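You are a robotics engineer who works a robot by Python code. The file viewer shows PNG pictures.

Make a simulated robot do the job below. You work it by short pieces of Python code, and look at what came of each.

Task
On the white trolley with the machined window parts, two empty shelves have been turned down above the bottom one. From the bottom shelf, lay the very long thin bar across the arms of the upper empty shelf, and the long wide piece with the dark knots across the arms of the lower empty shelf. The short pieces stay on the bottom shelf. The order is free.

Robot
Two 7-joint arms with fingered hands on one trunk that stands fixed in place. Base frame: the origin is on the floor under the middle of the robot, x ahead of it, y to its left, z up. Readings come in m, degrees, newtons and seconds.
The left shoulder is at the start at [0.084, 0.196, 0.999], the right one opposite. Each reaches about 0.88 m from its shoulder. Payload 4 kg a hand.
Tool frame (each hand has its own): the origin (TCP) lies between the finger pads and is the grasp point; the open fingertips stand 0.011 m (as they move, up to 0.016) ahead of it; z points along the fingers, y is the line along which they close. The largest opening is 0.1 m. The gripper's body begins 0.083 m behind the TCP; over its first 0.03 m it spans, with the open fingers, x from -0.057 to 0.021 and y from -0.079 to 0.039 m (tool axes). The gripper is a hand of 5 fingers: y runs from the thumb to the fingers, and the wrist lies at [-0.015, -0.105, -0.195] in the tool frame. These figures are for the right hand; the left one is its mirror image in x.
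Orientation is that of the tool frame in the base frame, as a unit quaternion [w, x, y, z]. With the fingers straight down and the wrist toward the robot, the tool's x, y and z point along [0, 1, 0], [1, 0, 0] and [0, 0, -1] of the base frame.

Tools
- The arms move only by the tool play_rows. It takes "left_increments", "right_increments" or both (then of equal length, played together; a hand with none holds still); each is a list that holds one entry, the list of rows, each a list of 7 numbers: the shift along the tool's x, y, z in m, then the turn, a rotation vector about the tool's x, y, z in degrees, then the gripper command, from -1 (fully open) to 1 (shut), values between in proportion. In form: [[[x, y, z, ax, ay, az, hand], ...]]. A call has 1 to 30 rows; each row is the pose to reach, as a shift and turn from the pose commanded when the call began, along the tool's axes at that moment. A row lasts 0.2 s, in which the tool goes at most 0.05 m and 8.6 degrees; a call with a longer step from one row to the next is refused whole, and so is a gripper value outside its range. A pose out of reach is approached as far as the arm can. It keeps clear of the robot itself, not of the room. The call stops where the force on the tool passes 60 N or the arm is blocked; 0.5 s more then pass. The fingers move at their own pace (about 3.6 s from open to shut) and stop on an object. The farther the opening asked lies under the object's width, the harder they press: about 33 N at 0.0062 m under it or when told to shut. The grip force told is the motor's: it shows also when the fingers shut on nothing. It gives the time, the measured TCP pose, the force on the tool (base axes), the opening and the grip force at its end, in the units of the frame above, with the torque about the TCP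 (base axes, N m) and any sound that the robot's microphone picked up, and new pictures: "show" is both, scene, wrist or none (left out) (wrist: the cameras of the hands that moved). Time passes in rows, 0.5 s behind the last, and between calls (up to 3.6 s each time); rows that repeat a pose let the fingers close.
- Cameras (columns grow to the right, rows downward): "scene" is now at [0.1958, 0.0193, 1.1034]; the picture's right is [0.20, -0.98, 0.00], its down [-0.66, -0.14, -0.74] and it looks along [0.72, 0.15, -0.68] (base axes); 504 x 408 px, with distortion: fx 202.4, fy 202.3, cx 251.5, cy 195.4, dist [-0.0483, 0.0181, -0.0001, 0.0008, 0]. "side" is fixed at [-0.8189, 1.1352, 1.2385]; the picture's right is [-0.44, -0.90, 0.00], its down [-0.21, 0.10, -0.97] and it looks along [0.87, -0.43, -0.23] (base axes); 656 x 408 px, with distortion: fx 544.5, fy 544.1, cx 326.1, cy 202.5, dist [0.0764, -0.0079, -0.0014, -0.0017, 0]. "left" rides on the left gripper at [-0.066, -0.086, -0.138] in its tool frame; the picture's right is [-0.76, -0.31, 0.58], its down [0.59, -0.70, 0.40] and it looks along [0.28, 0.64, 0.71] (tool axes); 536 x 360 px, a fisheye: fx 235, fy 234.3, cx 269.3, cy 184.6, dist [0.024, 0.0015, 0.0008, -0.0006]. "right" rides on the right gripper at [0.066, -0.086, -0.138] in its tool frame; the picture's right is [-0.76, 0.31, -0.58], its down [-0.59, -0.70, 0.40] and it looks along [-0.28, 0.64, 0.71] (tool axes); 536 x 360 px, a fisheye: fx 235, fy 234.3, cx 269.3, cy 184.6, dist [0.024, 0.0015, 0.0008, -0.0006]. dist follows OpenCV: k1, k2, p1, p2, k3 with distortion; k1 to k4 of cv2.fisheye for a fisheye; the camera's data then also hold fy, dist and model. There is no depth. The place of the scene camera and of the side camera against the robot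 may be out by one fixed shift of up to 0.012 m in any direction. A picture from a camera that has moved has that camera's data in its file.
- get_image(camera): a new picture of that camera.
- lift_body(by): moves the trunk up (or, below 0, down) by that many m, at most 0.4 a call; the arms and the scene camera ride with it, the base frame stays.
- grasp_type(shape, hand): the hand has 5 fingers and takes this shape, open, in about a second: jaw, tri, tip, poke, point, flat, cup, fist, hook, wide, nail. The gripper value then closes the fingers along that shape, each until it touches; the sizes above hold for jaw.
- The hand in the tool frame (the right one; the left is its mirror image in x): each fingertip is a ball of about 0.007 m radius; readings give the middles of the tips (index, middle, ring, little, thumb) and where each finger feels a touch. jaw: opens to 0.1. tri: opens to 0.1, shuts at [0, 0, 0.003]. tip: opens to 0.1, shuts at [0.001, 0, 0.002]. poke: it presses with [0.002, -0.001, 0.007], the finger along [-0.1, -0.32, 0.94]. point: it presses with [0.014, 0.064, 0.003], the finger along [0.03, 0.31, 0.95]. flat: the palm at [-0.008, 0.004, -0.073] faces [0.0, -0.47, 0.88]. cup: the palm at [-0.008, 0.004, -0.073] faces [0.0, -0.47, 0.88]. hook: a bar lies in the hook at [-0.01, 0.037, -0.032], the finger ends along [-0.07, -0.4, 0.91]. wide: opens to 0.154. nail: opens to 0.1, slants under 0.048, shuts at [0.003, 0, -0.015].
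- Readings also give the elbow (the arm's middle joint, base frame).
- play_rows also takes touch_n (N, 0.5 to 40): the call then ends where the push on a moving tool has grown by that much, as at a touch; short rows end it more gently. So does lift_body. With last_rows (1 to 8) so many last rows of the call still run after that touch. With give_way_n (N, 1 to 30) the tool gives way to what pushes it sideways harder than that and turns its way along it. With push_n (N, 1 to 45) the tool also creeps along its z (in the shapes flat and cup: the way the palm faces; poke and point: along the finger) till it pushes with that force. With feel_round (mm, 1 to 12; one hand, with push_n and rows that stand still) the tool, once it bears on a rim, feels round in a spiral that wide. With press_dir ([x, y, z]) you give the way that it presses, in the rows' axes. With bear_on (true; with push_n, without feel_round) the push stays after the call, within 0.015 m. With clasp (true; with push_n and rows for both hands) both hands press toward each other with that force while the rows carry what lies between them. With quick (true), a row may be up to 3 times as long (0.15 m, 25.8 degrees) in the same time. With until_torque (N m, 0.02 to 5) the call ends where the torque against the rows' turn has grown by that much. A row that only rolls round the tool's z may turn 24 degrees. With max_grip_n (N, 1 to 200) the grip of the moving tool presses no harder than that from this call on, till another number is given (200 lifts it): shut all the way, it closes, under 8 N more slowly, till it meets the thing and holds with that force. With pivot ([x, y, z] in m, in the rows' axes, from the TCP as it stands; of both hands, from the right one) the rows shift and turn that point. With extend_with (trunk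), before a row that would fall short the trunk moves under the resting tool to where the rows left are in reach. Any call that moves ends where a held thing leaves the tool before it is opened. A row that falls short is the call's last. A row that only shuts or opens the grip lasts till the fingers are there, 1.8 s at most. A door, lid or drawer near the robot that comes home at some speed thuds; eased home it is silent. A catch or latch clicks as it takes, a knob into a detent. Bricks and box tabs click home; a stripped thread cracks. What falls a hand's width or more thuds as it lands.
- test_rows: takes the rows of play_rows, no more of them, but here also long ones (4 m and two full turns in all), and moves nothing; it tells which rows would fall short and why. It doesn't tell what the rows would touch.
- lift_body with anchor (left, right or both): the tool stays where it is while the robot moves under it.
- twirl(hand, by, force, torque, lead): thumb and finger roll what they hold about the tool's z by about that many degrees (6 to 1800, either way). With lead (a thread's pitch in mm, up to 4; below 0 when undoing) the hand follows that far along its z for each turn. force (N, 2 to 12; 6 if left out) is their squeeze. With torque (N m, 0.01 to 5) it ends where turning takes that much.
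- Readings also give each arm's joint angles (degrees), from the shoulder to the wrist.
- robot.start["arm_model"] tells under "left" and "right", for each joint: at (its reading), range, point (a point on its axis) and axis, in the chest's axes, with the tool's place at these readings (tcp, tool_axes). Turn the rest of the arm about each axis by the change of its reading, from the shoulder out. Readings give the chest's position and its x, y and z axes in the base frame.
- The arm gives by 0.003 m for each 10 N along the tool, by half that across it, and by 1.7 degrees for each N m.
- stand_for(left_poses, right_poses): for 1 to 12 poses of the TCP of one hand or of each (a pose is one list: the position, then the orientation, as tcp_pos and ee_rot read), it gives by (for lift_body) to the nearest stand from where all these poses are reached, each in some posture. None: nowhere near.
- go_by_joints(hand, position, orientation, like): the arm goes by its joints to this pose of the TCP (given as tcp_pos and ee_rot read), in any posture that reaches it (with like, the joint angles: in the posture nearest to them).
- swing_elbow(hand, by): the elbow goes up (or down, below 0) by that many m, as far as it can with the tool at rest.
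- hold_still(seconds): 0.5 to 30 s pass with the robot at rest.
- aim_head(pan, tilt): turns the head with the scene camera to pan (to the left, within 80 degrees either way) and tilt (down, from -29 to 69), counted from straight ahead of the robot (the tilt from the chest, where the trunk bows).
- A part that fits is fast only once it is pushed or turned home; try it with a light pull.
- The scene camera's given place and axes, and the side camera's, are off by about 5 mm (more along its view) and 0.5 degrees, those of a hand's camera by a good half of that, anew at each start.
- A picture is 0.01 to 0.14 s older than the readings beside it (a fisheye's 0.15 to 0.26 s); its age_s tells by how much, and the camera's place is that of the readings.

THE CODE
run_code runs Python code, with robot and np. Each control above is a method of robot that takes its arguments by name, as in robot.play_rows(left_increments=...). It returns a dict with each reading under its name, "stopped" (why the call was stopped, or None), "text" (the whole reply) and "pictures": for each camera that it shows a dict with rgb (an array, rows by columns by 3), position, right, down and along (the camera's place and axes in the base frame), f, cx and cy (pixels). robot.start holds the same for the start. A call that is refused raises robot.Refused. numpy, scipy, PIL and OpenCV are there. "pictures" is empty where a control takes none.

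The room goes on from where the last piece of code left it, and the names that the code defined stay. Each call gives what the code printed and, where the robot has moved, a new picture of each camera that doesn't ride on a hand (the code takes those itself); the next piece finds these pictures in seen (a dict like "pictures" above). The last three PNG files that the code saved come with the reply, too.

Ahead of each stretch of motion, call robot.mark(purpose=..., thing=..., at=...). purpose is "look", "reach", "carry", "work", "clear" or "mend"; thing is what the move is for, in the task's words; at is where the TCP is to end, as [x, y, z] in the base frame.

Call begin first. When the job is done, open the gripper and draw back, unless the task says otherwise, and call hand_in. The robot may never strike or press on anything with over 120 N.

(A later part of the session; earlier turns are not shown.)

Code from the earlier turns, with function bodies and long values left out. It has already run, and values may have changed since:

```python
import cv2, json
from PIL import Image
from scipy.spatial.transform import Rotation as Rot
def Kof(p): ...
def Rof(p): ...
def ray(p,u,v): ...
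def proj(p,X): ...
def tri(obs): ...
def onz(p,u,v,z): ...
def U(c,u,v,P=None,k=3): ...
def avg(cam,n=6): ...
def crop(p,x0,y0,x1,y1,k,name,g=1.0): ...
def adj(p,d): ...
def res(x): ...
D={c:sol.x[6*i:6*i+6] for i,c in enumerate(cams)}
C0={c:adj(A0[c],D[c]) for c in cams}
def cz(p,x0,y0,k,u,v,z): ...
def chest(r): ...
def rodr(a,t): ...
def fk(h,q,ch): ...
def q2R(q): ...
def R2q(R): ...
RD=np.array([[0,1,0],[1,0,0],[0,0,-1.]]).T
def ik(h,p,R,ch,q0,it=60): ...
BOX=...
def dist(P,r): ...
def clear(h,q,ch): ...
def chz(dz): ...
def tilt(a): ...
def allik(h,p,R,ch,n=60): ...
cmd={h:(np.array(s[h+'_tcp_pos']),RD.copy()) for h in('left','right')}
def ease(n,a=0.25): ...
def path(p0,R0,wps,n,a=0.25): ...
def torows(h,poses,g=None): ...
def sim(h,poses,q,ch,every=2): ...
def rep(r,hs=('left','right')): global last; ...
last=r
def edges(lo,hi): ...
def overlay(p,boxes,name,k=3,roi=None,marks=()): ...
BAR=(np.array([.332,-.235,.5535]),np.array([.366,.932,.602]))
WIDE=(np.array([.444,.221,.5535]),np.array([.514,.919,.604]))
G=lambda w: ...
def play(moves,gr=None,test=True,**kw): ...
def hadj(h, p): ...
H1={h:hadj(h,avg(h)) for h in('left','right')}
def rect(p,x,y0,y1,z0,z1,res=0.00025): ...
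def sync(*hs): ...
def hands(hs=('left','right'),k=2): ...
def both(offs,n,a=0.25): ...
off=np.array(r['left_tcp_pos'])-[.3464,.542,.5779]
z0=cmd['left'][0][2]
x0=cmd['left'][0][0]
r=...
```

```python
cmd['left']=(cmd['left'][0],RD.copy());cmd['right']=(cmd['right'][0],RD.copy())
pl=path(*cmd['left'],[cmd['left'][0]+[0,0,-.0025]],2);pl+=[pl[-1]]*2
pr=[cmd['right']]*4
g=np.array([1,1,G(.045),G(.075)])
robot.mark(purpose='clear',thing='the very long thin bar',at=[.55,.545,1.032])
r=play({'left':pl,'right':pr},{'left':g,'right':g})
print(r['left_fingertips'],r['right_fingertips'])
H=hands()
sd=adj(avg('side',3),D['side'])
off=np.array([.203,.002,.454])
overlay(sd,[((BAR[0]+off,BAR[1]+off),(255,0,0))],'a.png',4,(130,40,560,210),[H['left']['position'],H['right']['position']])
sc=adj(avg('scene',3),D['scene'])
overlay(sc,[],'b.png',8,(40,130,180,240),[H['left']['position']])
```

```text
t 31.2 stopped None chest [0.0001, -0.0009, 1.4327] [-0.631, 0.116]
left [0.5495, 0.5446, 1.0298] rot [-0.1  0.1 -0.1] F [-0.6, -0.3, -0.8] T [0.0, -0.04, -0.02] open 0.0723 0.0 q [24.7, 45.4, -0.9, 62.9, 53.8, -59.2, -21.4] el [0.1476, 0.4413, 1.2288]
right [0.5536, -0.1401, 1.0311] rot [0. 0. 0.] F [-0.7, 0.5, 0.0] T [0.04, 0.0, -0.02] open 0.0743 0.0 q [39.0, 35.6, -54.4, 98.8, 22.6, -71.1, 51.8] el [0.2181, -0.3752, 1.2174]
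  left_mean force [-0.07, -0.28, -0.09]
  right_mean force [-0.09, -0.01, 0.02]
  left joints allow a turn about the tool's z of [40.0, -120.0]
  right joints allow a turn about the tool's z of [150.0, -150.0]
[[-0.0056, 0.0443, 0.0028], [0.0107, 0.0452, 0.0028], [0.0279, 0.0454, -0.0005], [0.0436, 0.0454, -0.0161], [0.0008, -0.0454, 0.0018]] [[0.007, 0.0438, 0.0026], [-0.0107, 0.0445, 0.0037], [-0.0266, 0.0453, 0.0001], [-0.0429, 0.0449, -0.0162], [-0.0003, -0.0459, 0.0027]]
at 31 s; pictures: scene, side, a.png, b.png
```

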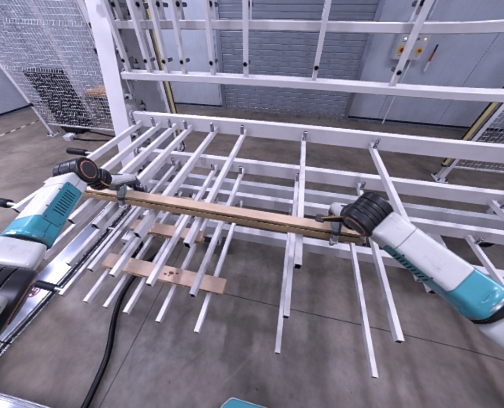

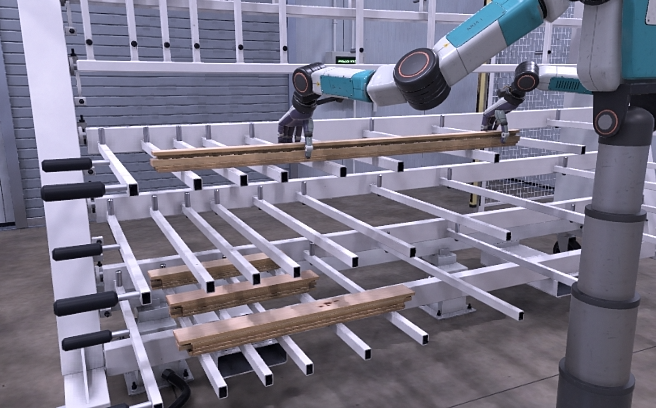

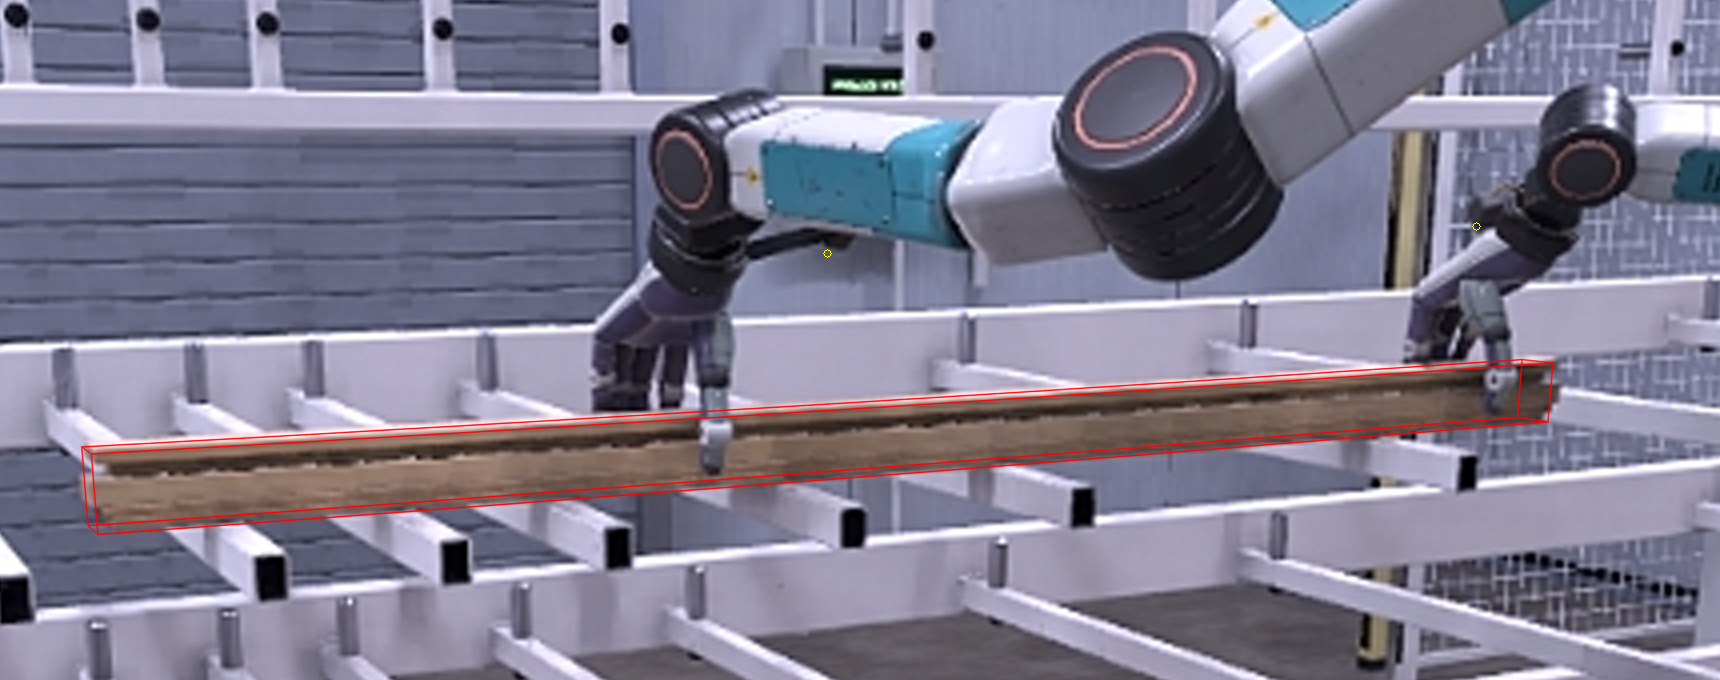

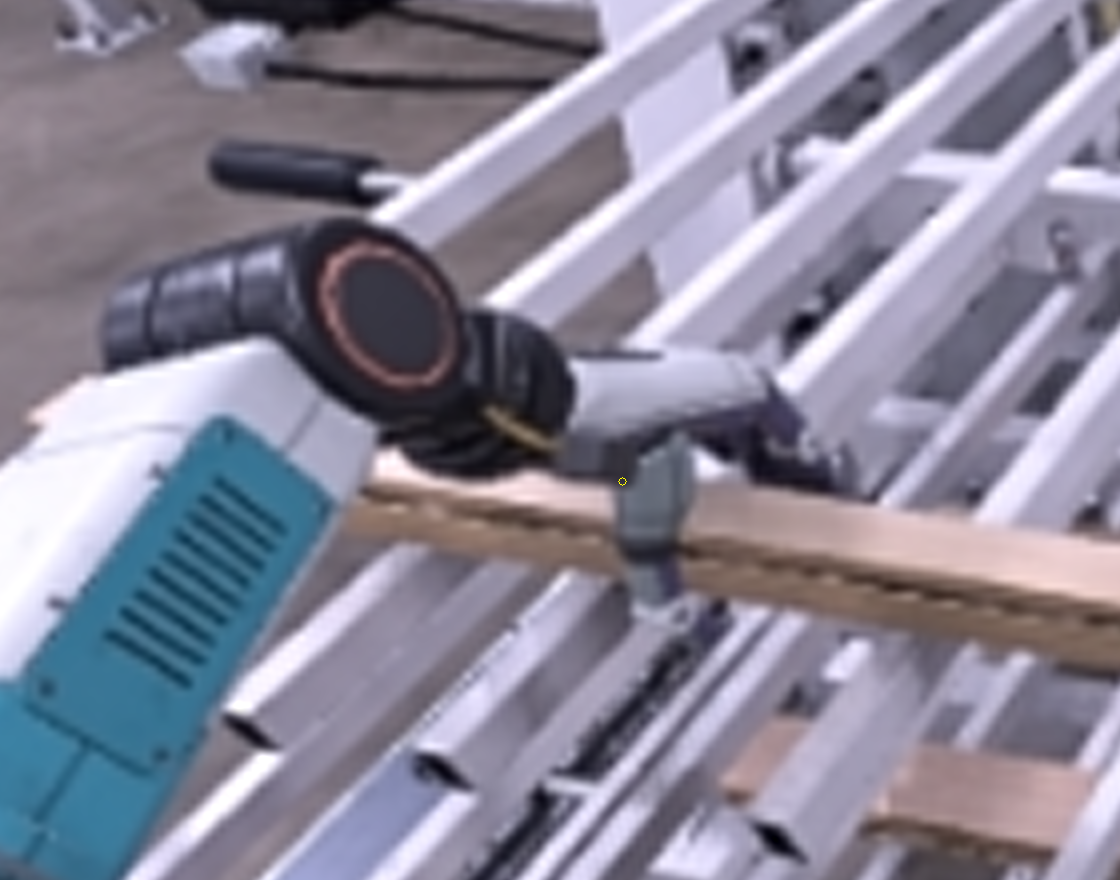

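```python
def clear(h,q,ch):
    x,R,Ps,As=fk(h,q,ch);m=1 if h=='right' else -1;t=np.linspace(0,1,15)[:,None]
    W=lambda a:x+(np.atleast_2d(a)*[m,1,1])@R.T
    cam=np.array([0.068,-0.087,-0.138])-0.017*np.array([-0.28,0.64,0.71])
    a=As[5];u=np.cross(a,As[6]);u/=np.linalg.norm(u);v=np.cross(a,u);th=np.linspace(0,6.28,24)[:,None]
    cyl=np.vstack([Ps[5]+a*l+.037*(np.cos(th)*u+np.sin(th)*v) for l in np.linspace(-.047,.047,7)])
    return dict(up=dist(Ps[1]+t*(Ps[3]-Ps[1]),.06),fore=dist(Ps[3]+t*(Ps[5]-Ps[3])*.9,.045),wrist=dist(cyl,0),
      palm=dist(W(np.array([-.015,-.105,-.195])*(1-t)+t*np.array([-.015,0,-.085])),.04),cam=dist(W(cam),.025),
      fing=dist(W([[a,b,c] for a in(.015,-.017,-.05) for b,c in((.058,0),(.05,-.04),(.025,-.075))]+[[0,-.058,0],[0.005,-.06,-.04]]),.009))
def chat(z):
    a=np.interp(z,[1.0028,1.1125,1.24],[12.43,6.63,0]);return np.array([.303*np.sin(np.radians(a)),0,z]),Rot.from_rotvec([0,np.radians(a),0]).as_matrix()
for cz_ in(1.10,):
  for a in(0,8,12,15,20):
    for p in([.479,.563,.579],[.472,.563,.599],[.44,.563,.604]):
        q,e=ik('left',np.array(p),tilt(a),chat(cz_),[9,32,25,55,69,-43,-61]);c=clear('left',q,chat(cz_));c.pop('up');print(cz_,a,p,q.round(),round(e,3),c)
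crop(sd,160,275,430,370,6,'a.png',.75)
```

```text
1.1 0 [0.479, 0.563, 0.579] [ 12.  37.  18.  64.  55. -52. -38.] 0.0 {'fore': (0.027, 'M5'), 'wrist': (0.0, 'M4'), 'palm': (0.014, 'M4'), 'cam': (-0.004, 'M5'), 'fing': (0.023, 'B4')}
1.1 0 [0.472, 0.563, 0.599] [  9.  38.  19.  69.  55. -55. -34.] 0.0 {'fore': (0.031, 'M4'), 'wrist': (0.0, 'M4'), 'palm': (0.014, 'M4'), 'cam': (-0.021, 'M5'), 'fing': (0.04, 'B4')}
1.1 0 [0.44, 0.563, 0.604] [  2.  38.  23.  76.  57. -55. -33.] 0.0 {'fore': (0.046, 'M4'), 'wrist': (0.014, 'M4'), 'palm': (0.014, 'M4'), 'cam': (-0.006, 'M5'), 'fing': (0.045, 'B4')}
1.1 8 [0.479, 0.563, 0.579] [  8.  35.  23.  66.  62. -47. -46.] 0.0 {'fore': (0.037, 'M4'), 'wrist': (0.008, 'M4'), 'palm': (0.014, 'M4'), 'cam': (0.011, 'M5'), 'fing': (0.03, 'B4')}
1.1 8 [0.472, 0.563, 0.599] [  5.  36.  24.  71.  61. -49. -42.] 0.0 {'fore': (0.04, 'M4'), 'wrist': (0.01, 'M4'), 'palm': (0.014, 'M4'), 'cam': (-0.007, 'M5'), 'fing': (0.048, 'B4')}
1.1 8 [0.44, 0.563, 0.604] [ -1.  35.  27.  77.  63. -49. -41.] 0.0 {'fore': (0.061, 'M4'), 'wrist': (0.036, 'M4'), 'palm': (0.015, 'M4'), 'cam': (0.016, 'M5'), 'fing': (0.053, 'B4')}
1.1 12 [0.479, 0.563, 0.579] [  7.  33.  25.  66.  66. -45. -51.] 0.0 {'fore': (0.043, 'M4'), 'wrist': (0.02, 'M4'), 'palm': (0.016, 'M4'), 'cam': (0.021, 'M5'), 'fing': (0.033, 'B4')}
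1.1 12 [0.472, 0.563, 0.599] [  4.  34.  26.  71.  65. -46. -47.] 0.0 {'fore': (0.048, 'M4'), 'wrist': (0.021, 'M4'), 'palm': (0.014, 'M4'), 'cam': (0.005, 'M5'), 'fing': (0.052, 'B4')}
1.1 12 [0.44, 0.563, 0.604] [ -2.  33.  30.  77.  67. -47. -46.] 0.0 {'fore': (0.07, 'M4'), 'wrist': (0.047, 'M4'), 'palm': (0.017, 'M4'), 'cam': (0.027, 'M5'), 'fing': (0.056, 'B4')}
1.1 15 [0.479, 0.563, 0.579] [  7.  32.  27.  65.  70. -43. -56.] 0.0 {'fore': (0.048, 'M5'), 'wrist': (0.028, 'M4'), 'palm': (0.02, 'M4'), 'cam': (0.029, 'M5'), 'fing': (0.036, 'B4')}
1.1 15 [0.472, 0.563, 0.599] [  4.  33.  28.  71.  68. -45. -51.] 0.0 {'fore': (0.053, 'M4'), 'wrist': (0.029, 'M4'), 'palm': (0.016, 'M4'), 'cam': (0.014, 'M5'), 'fing': (0.054, 'B4')}
1.1 15 [0.44, 0.563, 0.604] [ -3.  32.  31.  76.  70. -46. -51.] 0.0 {'fore': (0.077, 'M4'), 'wrist': (0.054, 'M4'), 'palm': (0.02, 'M4'), 'cam': (0.036, 'M5'), 'fing': (0.059, 'B4')}
1.1 20 [0.479, 0.563, 0.579] [  6.  29.  30.  64.  77. -42. -65.] 0.0 {'fore': (0.057, 'M5'), 'wrist': (0.037, 'M4'), 'palm': (0.029, 'M4'), 'cam': (0.043, 'M5'), 'fing': (0.04, 'B4')}
1.1 20 [0.472, 0.563, 0.599] [  3.  30.  31.  70.  75. -43. -60.] 0.0 {'fore': (0.062, 'M5'), 'wrist': (0.04, 'M4'), 'palm': (0.021, 'M4'), 'cam': (0.029, 'M5'), 'fing': (0.059, 'B4')}
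1.1 20 [0.44, 0.563, 0.604] [ -3.  29.  34.  75.  76. -44. -59.] 0.0 {'fore': (0.087, 'M5'), 'wrist': (0.064, 'M4'), 'palm': (0.026, 'M4'), 'cam': (0.05, 'M5'), 'fing': (0.061, 'M4')}
at 31 s; pictures: a.png
```

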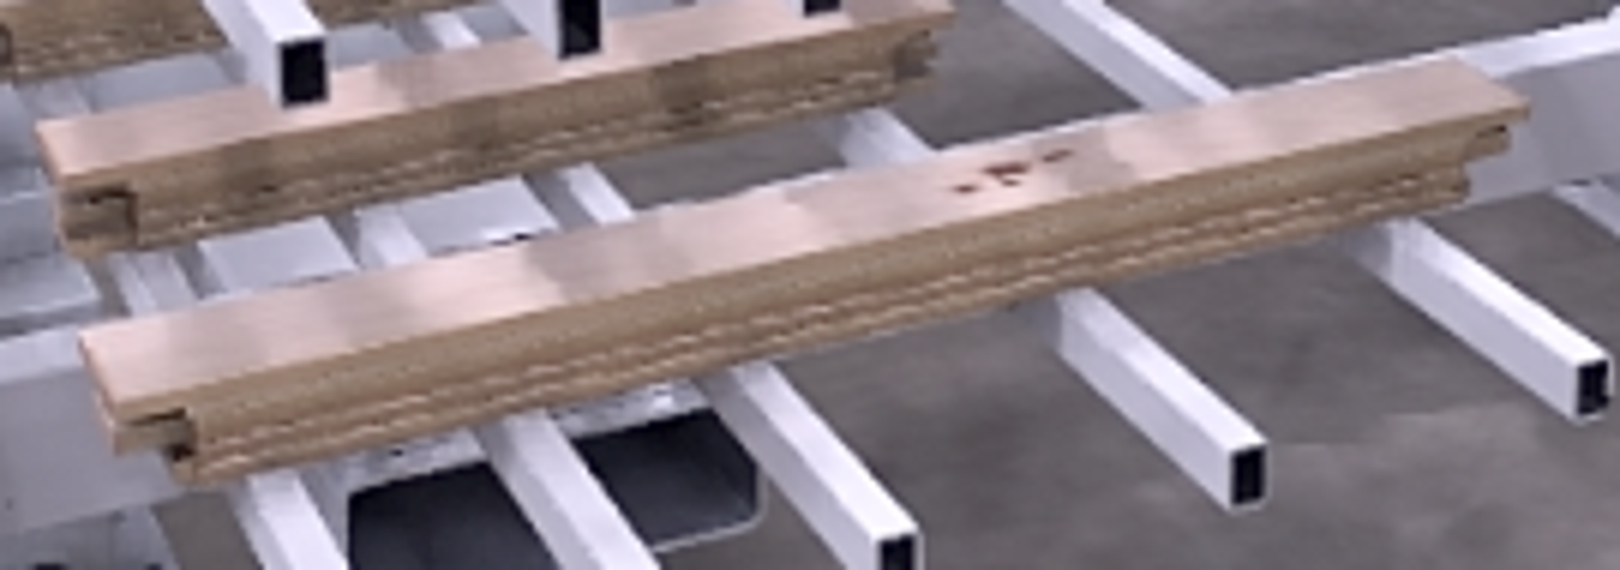

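```python
sync('left','right')
pl=path(*cmd['left'],[[.547,.545,1.08],([.52,.546,1.097],tilt(3)),([.44,.55,1.085],tilt(12)),([.36,.553,1.03],tilt(20)),([.325,.555,.975],tilt(22))],17,.25)
pr=path(*cmd['right'],[[.551,-.14,1.08],[.524,-.145,1.099],[.44,-.18,1.088],[.35,-.23,1.03],[.29,-.26,.97]],17,.25)
sim('left',pl,last['left_joint angles'],chest(last),4)
robot.mark(purpose='clear',thing='the very long thin bar',at=[.325,.555,.975])
r=play({'left':pl,'right':pr},{'left':np.clip(np.linspace(G(.075),-1.6,17),-1,1)})
if not r['stopped']:
    robot.mark(purpose='reach',thing='the long wide piece with the dark knots',at=[.481,.565,.576])
    r=robot.lift_body(by=-0.33);rep(r)
H2=hadj('left',avg('left'))
overlay(H2,[(b,(0,200,0)) for k,b in BOX.items() if k in('M4','M5','B4','B5','B6')]+[(WIDE,(255,0,0))],'a.png')
```

```text
0 [0.549 0.545 1.035] [ 25.  46.  -1.  63.  54. -60. -22.] [0.15 0.44 1.23] 0.0 fing (0.038, 'U4')
4 [0.521 0.546 1.097] [ 16.  51.   6.  78.  57. -64. -15.] [0.11 0.47 1.24] 0.0 fing (0.09, 'U4')
8 [0.43  0.55  1.082] [-15.  47.  30.  95.  64. -53. -20.] [-0.01  0.46  1.21] 0.0 fing (0.084, 'U4')
12 [0.355 0.553 1.025] [-27.  34.  39.  96.  77. -43. -42.] [-0.08  0.41  1.18] 0.0 fing (0.044, 'U4')
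16 [0.325 0.555 0.975] [-28.  29.  40.  90.  86. -41. -57.] [-0.1   0.38  1.17] 0.0 fing (0.052, 'U4')
t 35.1 stopped None chest [0.0018, -0.0003, 1.4346] [-0.631, 0.116]
left [0.3229, 0.555, 0.9753] rot [  0.  -21.7   0.1] F [1.0, 0.0, -0.2] T [0.0, -0.02, -0.01] open 0.0986 0.1 q [-27.7, 28.6, 40.2, 90.7, 84.6, -42.0, -56.9] el [-0.0981, 0.3787, 1.1679]
right [0.2895, -0.2587, 0.9713] rot [0. 0. 0.] F [-0.1, 0.6, 0.1] T [0.0, 0.01, 0.02] open 0.0743 0.1 q [-2.1, 72.5, -52.5, 132.3, -3.7, -55.9, 81.5] el [0.0337, -0.5171, 1.3089]
  left joints allow a turn about the tool's z of [160.0, -290.0]
  right joints allow a turn about the tool's z of [100.0, -40.0]
t 39.6 stopped None chest [0.0364, 0.0014, 1.1045] [-0.301, 0.446]
left [0.3257, 0.5539, 0.6468] rot [  0.2 -21.7   0.1] F [-0.2, -0.2, -0.2] T [0.0, 0.0, 0.02] open 0.0986 0.1 q [-24.7, 25.4, 44.7, 93.7, 86.7, -44.6, -59.7] el [-0.0819, 0.3629, 0.8333]
right [0.2891, -0.2596, 0.641] rot [0. 0. 0.] F [0.3, 0.5, -0.1] T [-0.02, 0.0, -0.01] open 0.0743 0.2 q [-21.7, 68.1, -28.5, 136.0, -7.0, -55.2, 74.8] el [0.0119, -0.5085, 0.9664]
at 40 s; pictures: scene, side, a.png
```

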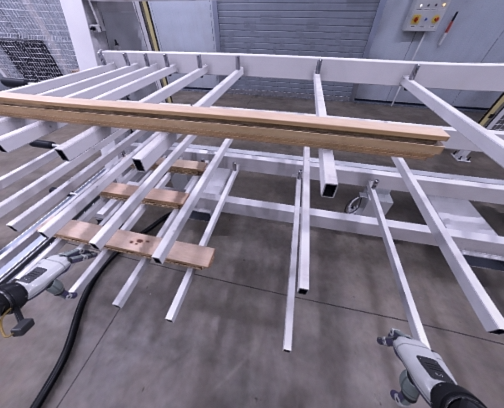

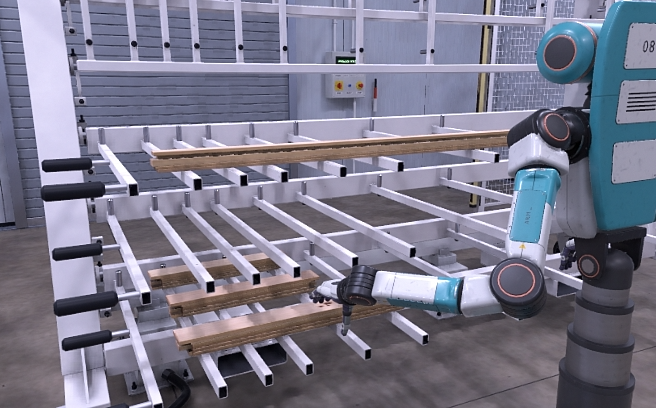

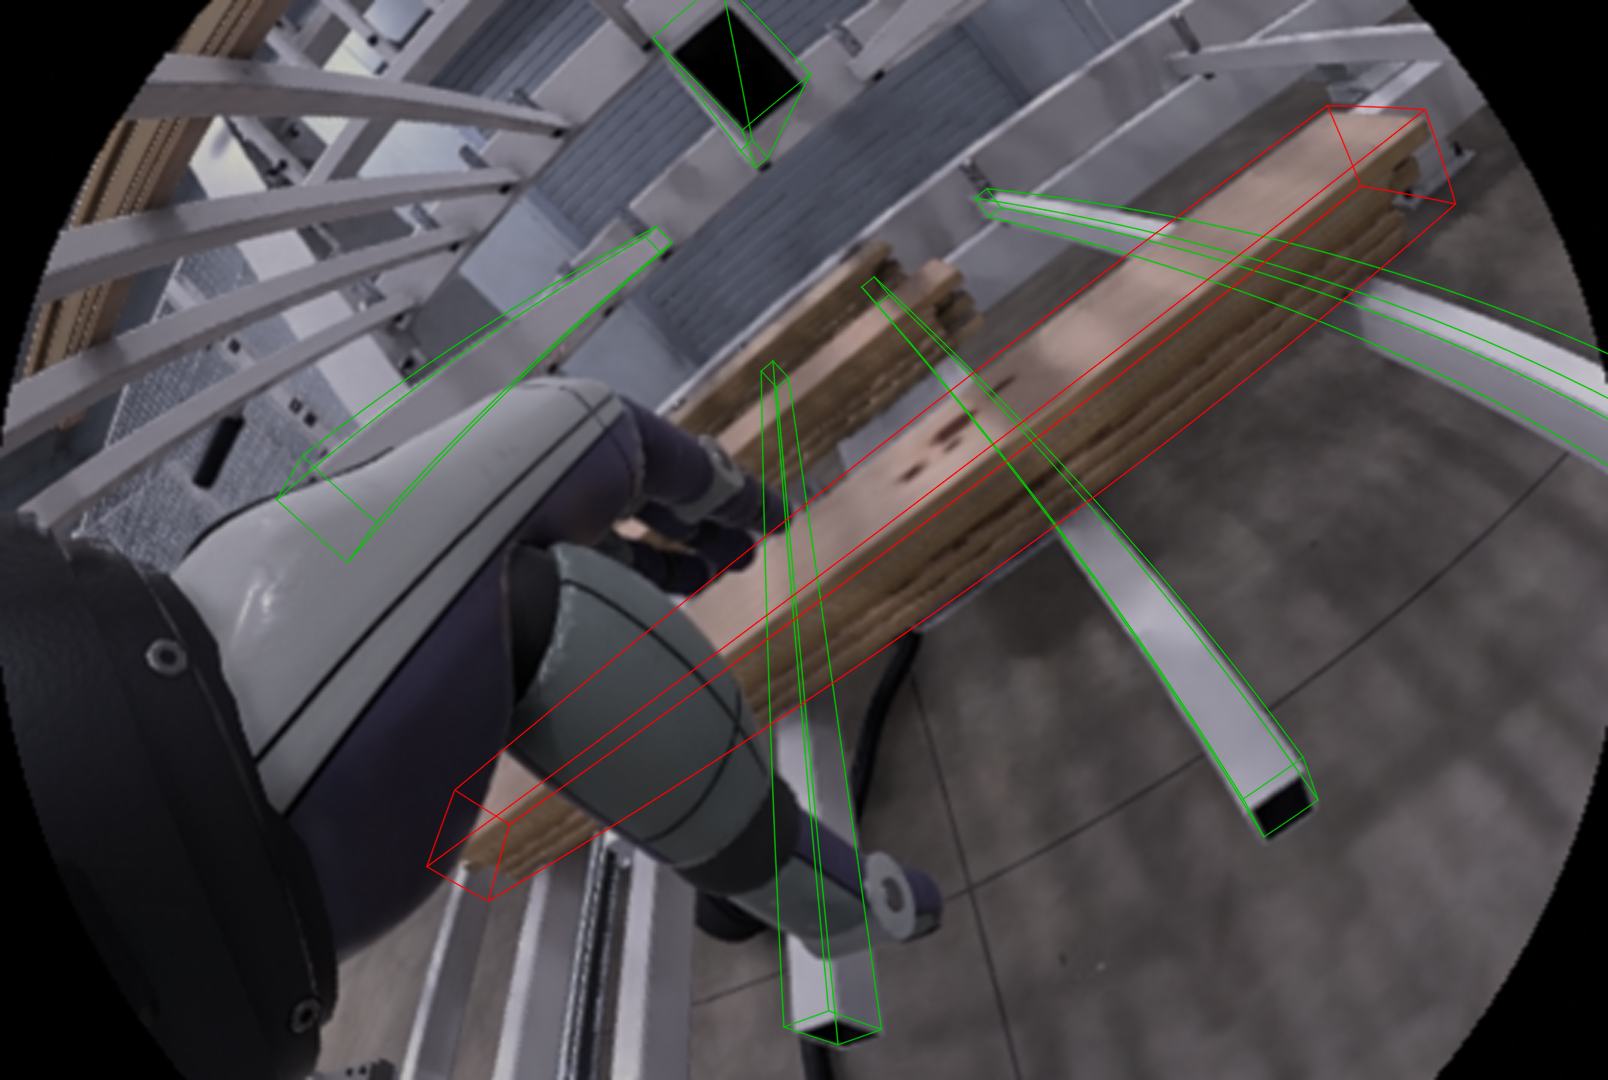

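```python
sc=adj(avg('scene'),D['scene']);sd=adj(avg('side'),D['side'])
def top(p,z,x0,x1,y0,y1,res=0.0005):
    Y,X=np.meshgrid(np.arange(y1,y0,-res),np.arange(x1,x0,-res));uv=proj(p,np.c_[X.ravel(),Y.ravel(),np.full(Y.size,z)]).reshape(*Y.shape,2).astype(np.float32)
    im=cv2.remap(p['rgb'],uv[...,0],uv[...,1],cv2.INTER_CUBIC)
    for y in(.221,.57,.919):
        for x in(.444,.514): cv2.drawMarker(im,(int((y1-y)/res),int((x1-x)/res)),(255,0,0),0,14,1)
    return im
Image.fromarray(np.vstack([top(p,.6035,.42,.54,.18,.96) for p in(sd,sc,C0['left'],H1['left'],H2)])).save('a.png')
sync('left')
pl=path(*cmd['left'],[([.40,.561,.622],tilt(24)),([.455,.564,.609],tilt(24)),([.479,.565,.598],tilt(20)),([.481,.565,.576],tilt(12))],14,.35)
sim('left',pl,last['left_joint angles'],chest(last),1)
tips=np.array(last['left_fingertips'])
for p,R in pl:
    W=p+tips@R.T;print((np.linalg.norm(np.maximum(np.maximum(WIDE[0]-W,W-WIDE[1]),0),axis=1)-.007).round(3))
```

```text
0 [0.329 0.554 0.646] [-24.  25.  44.  93.  87. -44. -60.] [-0.08  0.36  0.83] 0.0 fing (0.044, 'M4')
1 [0.337 0.555 0.642] [-22.  26.  43.  92.  87. -44. -61.] [-0.07  0.36  0.83] 0.0 fing (0.04, 'M4')
2 [0.351 0.557 0.638] [-20.  26.  42.  90.  87. -43. -62.] [-0.06  0.37  0.83] 0.0 fing (0.036, 'M4')
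3 [0.367 0.558 0.632] [-17.  27.  40.  87.  87. -43. -63.] [-0.05  0.37  0.82] 0.0 palm (0.036, 'M4')
4 [0.386 0.56  0.626] [-14.  28.  39.  84.  86. -42. -63.] [-0.03  0.37  0.82] 0.0 palm (0.034, 'M4')
5 [0.405 0.561 0.621] [-11.  28.  37.  81.  85. -41. -64.] [-0.01  0.38  0.82] 0.0 palm (0.031, 'M4')
6 [0.425 0.562 0.616] [ -7.  29.  35.  78.  85. -41. -64.] [0.01 0.38 0.81] 0.0 palm (0.028, 'M4')
7 [0.444 0.563 0.612] [ -4.  30.  33.  74.  84. -40. -65.] [0.03 0.38 0.81] 0.0 palm (0.025, 'M4')
8 [0.464 0.564 0.606] [  0.  31.  30.  70.  83. -40. -65.] [0.05 0.39 0.81] 0.0 palm (0.022, 'M4')
9 [0.479 0.565 0.597] [  4.  33.  26.  67.  78. -40. -60.] [0.07 0.39 0.82] 0.0 palm (0.018, 'M4')
10 [0.48  0.565 0.589] [  5.  34.  24.  66.  75. -40. -57.] [0.07 0.4  0.82] 0.0 palm (0.017, 'M4')
11 [0.481 0.565 0.582] [  6.  35.  22.  64.  73. -41. -54.] [0.08 0.4  0.83] 0.0 palm (0.016, 'M4')
12 [0.481 0.565 0.578] [  7.  35.  21.  63.  71. -41. -52.] [0.08 0.4  0.83] 0.0 palm (0.015, 'M4')
13 [0.481 0.565 0.576] [  7.  35.  20.  63.  70. -41. -52.] [0.09 0.4  0.83] 0.0 palm (0.015, 'M4')
[0.083 0.078 0.08  0.103 0.162]
[0.075 0.07  0.072 0.095 0.153]
[0.063 0.058 0.06  0.083 0.139]
[0.05  0.045 0.047 0.07  0.122]
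[0.038 0.034 0.037 0.058 0.103]
[0.033 0.029 0.031 0.05  0.084]
[0.028 0.025 0.027 0.046 0.064]
[0.024 0.02  0.023 0.042 0.045]
[0.017 0.014 0.017 0.035 0.025]
[0.014 0.015 0.016 0.025 0.012]
[0.012 0.015 0.015 0.016 0.012]
[0.013 0.016 0.016 0.011 0.012]
[0.014 0.016 0.017 0.008 0.012]
[0.014 0.017 0.017 0.008 0.012]
at 40 s; pictures: a.png
```

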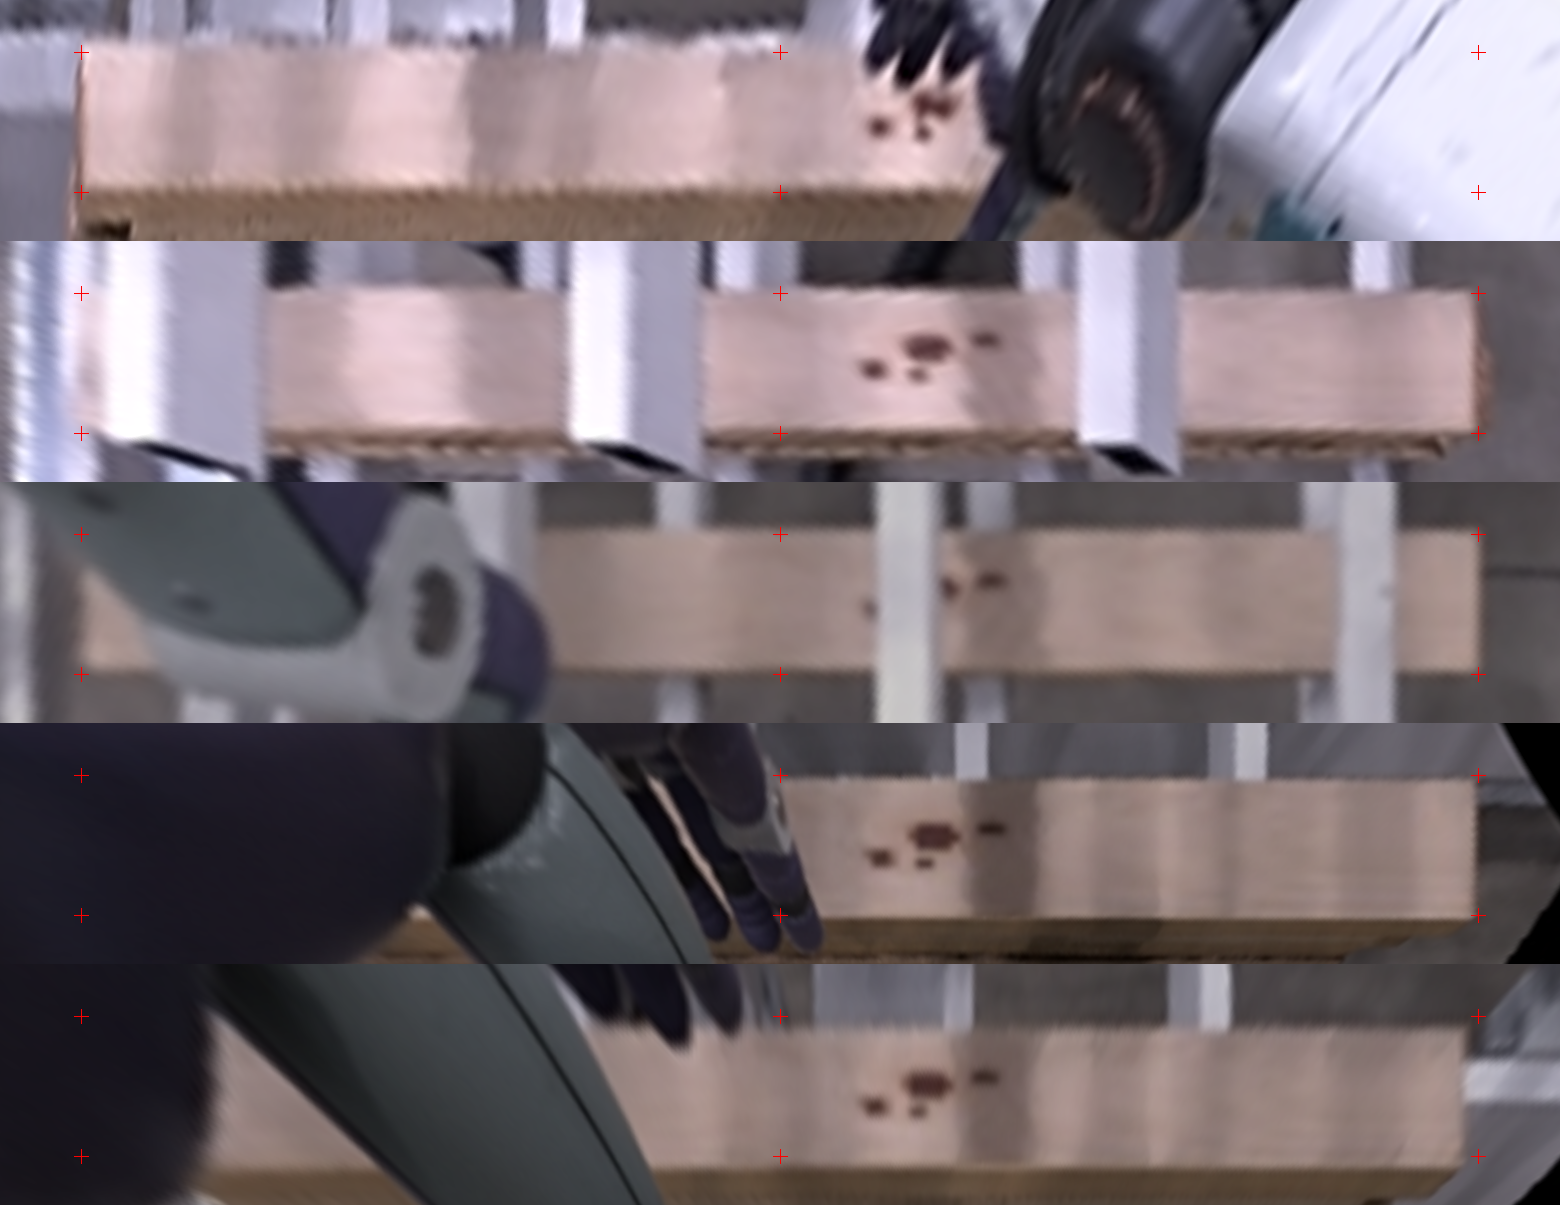

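```python
robot.mark(purpose='reach',thing='the long wide piece with the dark knots',at=[.481,.565,.576])
r=play({'left':pl})
if not r['stopped'] and np.linalg.norm(r['left_force'])<3 and 'left_touch' not in r and np.linalg.norm(np.array(r['left_tcp_pos'])-[.481,.565,.576])<.004:
    r=play({'left':[cmd['left']]*3},{'left':np.array([G(.08),1,1])})
    print(r['left_fingertips'])
H3=hadj('left',avg('left',3))
overlay(H3,[(WIDE,(255,0,0))],'a.png')
sd=adj(avg('side',3),D['side']);overlay(sd,[(WIDE,(255,0,0))],'b.png',5,(150,230,450,380))
```

```text
t 42.7 stopped None chest [0.0365, 0.0014, 1.1044] [-0.301, 0.446]
left [0.4807, 0.5641, 0.5762] rot [  0.1 -12.1  -0.2] F [0.4, -0.3, 0.5] T [0.01, -0.02, 0.0] open 0.0986 0.0 q [7.2, 35.2, 20.9, 63.0, 70.5, -41.5, -52.4] el [0.0864, 0.4031, 0.8285]
  left joints allow a turn about the tool's z of [50.0, -160.0]
t 46.8 stopped None chest [0.0365, 0.0011, 1.1044] [-0.301, 0.446]
left [0.4826, 0.5647, 0.5785] rot [  0.1 -11.8  -0.4] F [1.5, -0.5, 3.9] T [-0.01, 0.34, -0.14] open 0.0606 33.1 q [7.4, 35.6, 20.6, 63.1, 70.2, -41.9, -51.7] el [0.085, 0.4044, 0.8283]
  left_mean force [1.05, -0.24, 1.22]
  left_touch [[-0.0069, 0.0367, -0.0194], [0.0112, 0.0355, -0.012], [0.0283, 0.0358, -0.0179], None, [-0.0001, -0.0304, 0.0042]]
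  right_mean force [0.02, 0.0, -0.02]
  left joints allow a turn about the tool's z of [50.0, -160.0]
[[-0.0054, 0.0461, 0.0035], [0.0112, 0.0333, 0.0029], [0.0283, 0.0378, 0.0003], [0.0424, 0.0439, -0.0167], [-0.0003, -0.0363, 0.0028]]
at 47 s; pictures: scene, side, a.png, b.png
```

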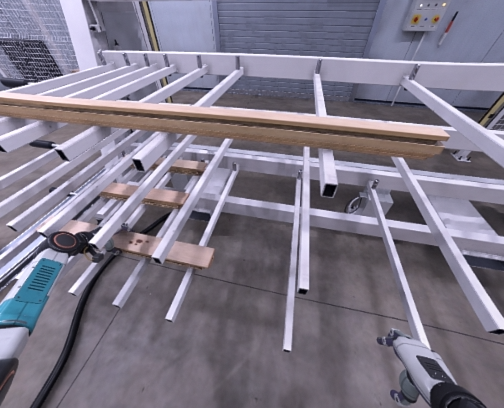

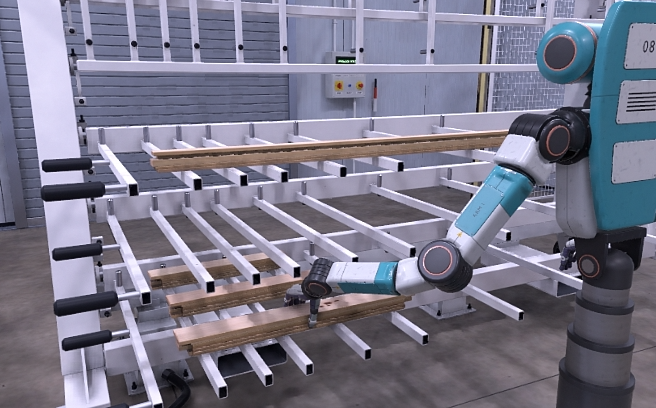

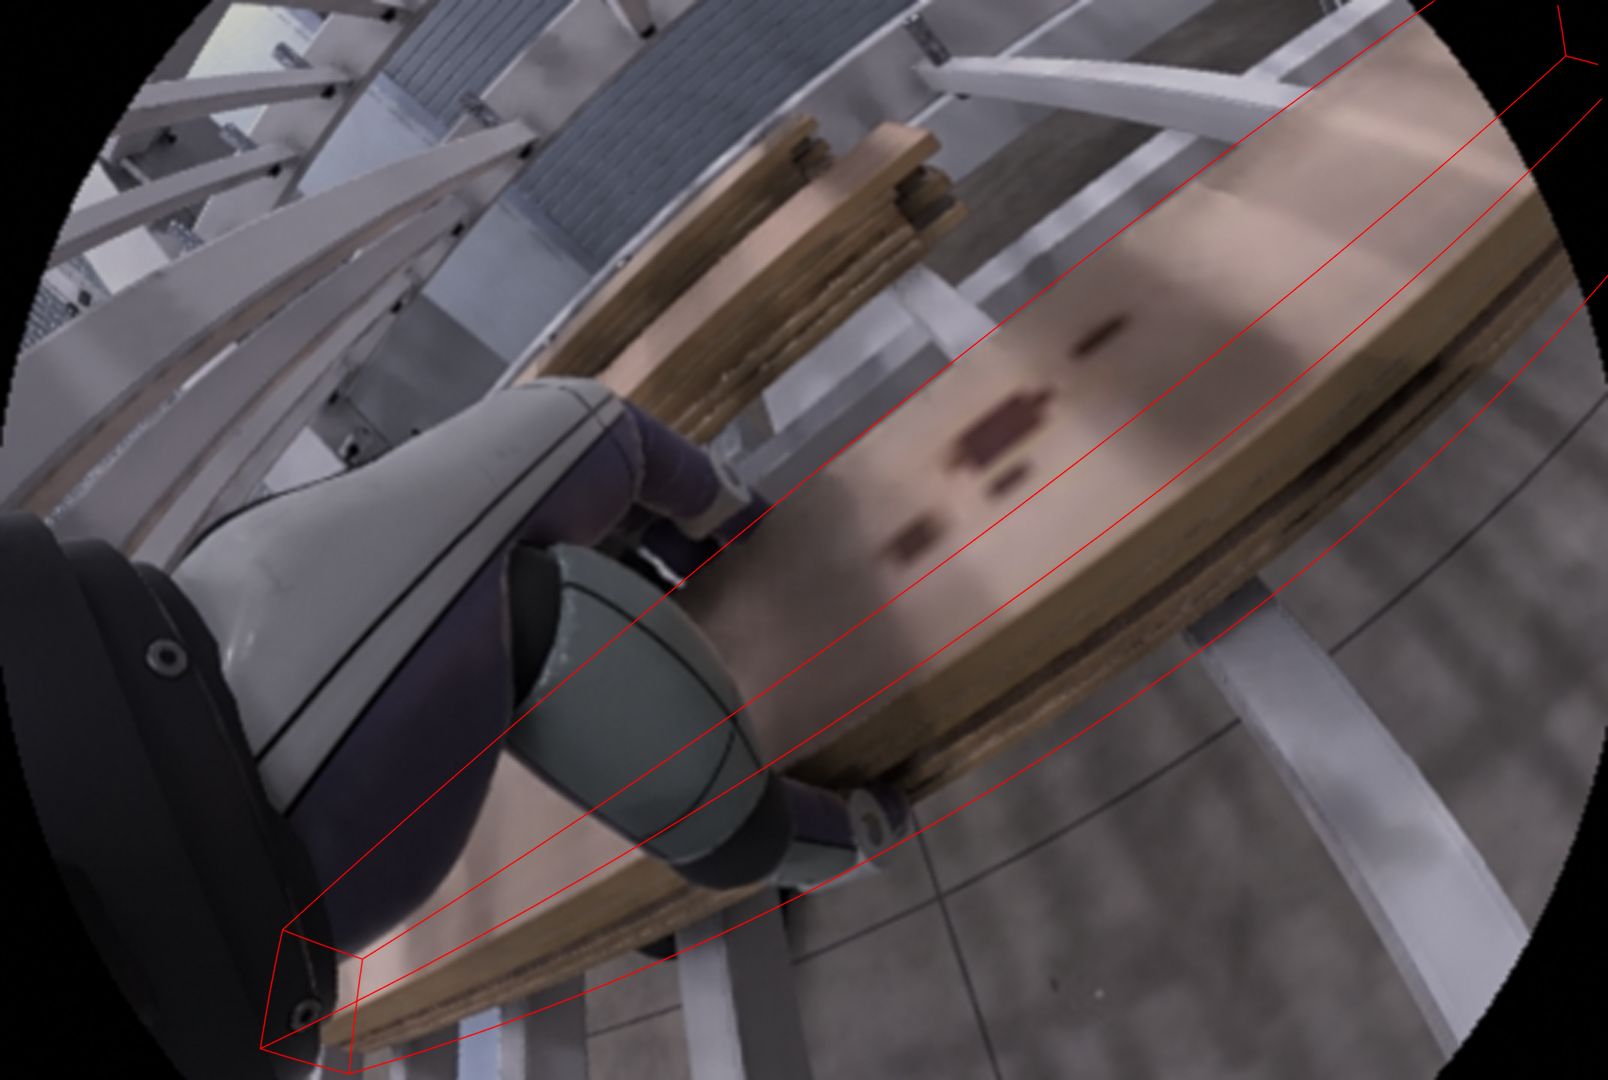

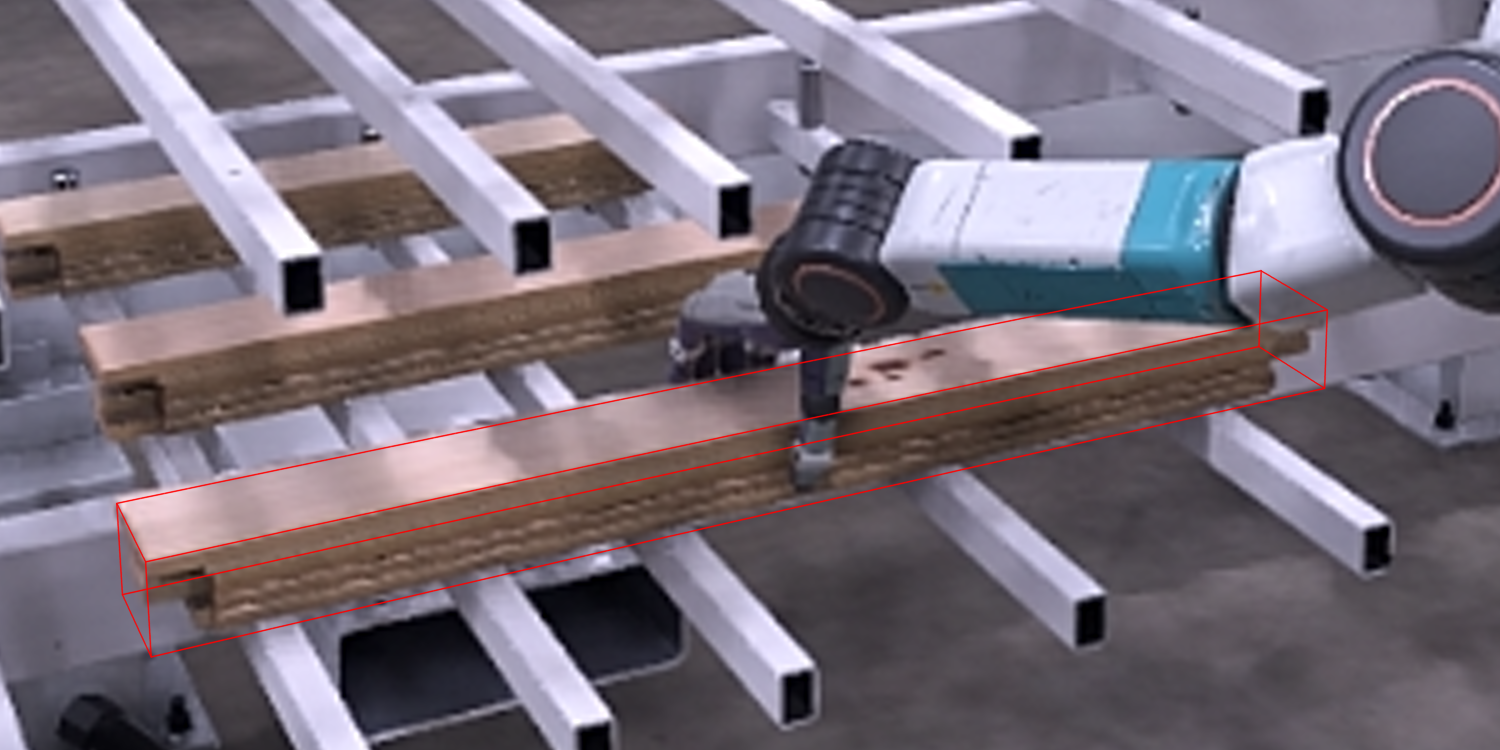

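```python
robot.mark(purpose='carry',thing='the long wide piece with the dark knots',at=[.47,.565,.803])
pl=path(*cmd['left'],[([.479,.565,.587],tilt(12)),([.467,.565,.597],tilt(12))],6,.4)
r=play({'left':pl});print(r['left_fingertips'])
def ov2(p,c,R,name,k,roi=None,half=np.array([.035,.349,.025])):
    q=dict(p);q['position']=R.T@(np.array(p['position'])-c)
    for a in('right','down','along'): q[a]=R.T@np.array(p[a])
    overlay(q,[((-half,half),(255,0,0))],name,k,roi)
H3=hadj('left',avg('left',3));sd=adj(avg('side',3),D['side'])
c=np.array(r['left_tcp_pos'])+[-.003,.005,.002];Rp=Rot.from_rotvec([0,-np.radians(8),0]).as_matrix()
ov2(H3,c,Rp,'a.png',3);ov2(sd,c,Rp,'b.png',5,(150,230,450,380))
```

```text
t 49.1 stopped None chest [0.0392, 0.0005, 1.1042] [-0.301, 0.446]
left [0.4662, 0.5648, 0.5976] rot [  0.1 -12.1   0. ] F [-0.1, -0.5, -10.4] T [-0.07, -0.07, 0.0] open 0.0524 32.6 q [2.0, 36.3, 23.2, 70.7, 69.1, -43.1, -46.7] el [0.0613, 0.4108, 0.8311]
  left_touch [[-0.0088, 0.035, -0.0192], [0.0113, 0.0324, -0.0085], [0.028, 0.0334, -0.0093], [0.0433, 0.0347, -0.0196], [-0.0004, -0.0311, 0.0012]]
  left joints allow a turn about the tool's z of [60.0, -180.0]
[[-0.0051, 0.0419, 0.0035], [0.011, 0.0322, 0.0048], [0.0284, 0.036, -0.0005], [0.0431, 0.0405, -0.0145], [-0.0019, -0.0346, 0.0028]]
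at 49 s; pictures: scene, side, a.png, b.png
```

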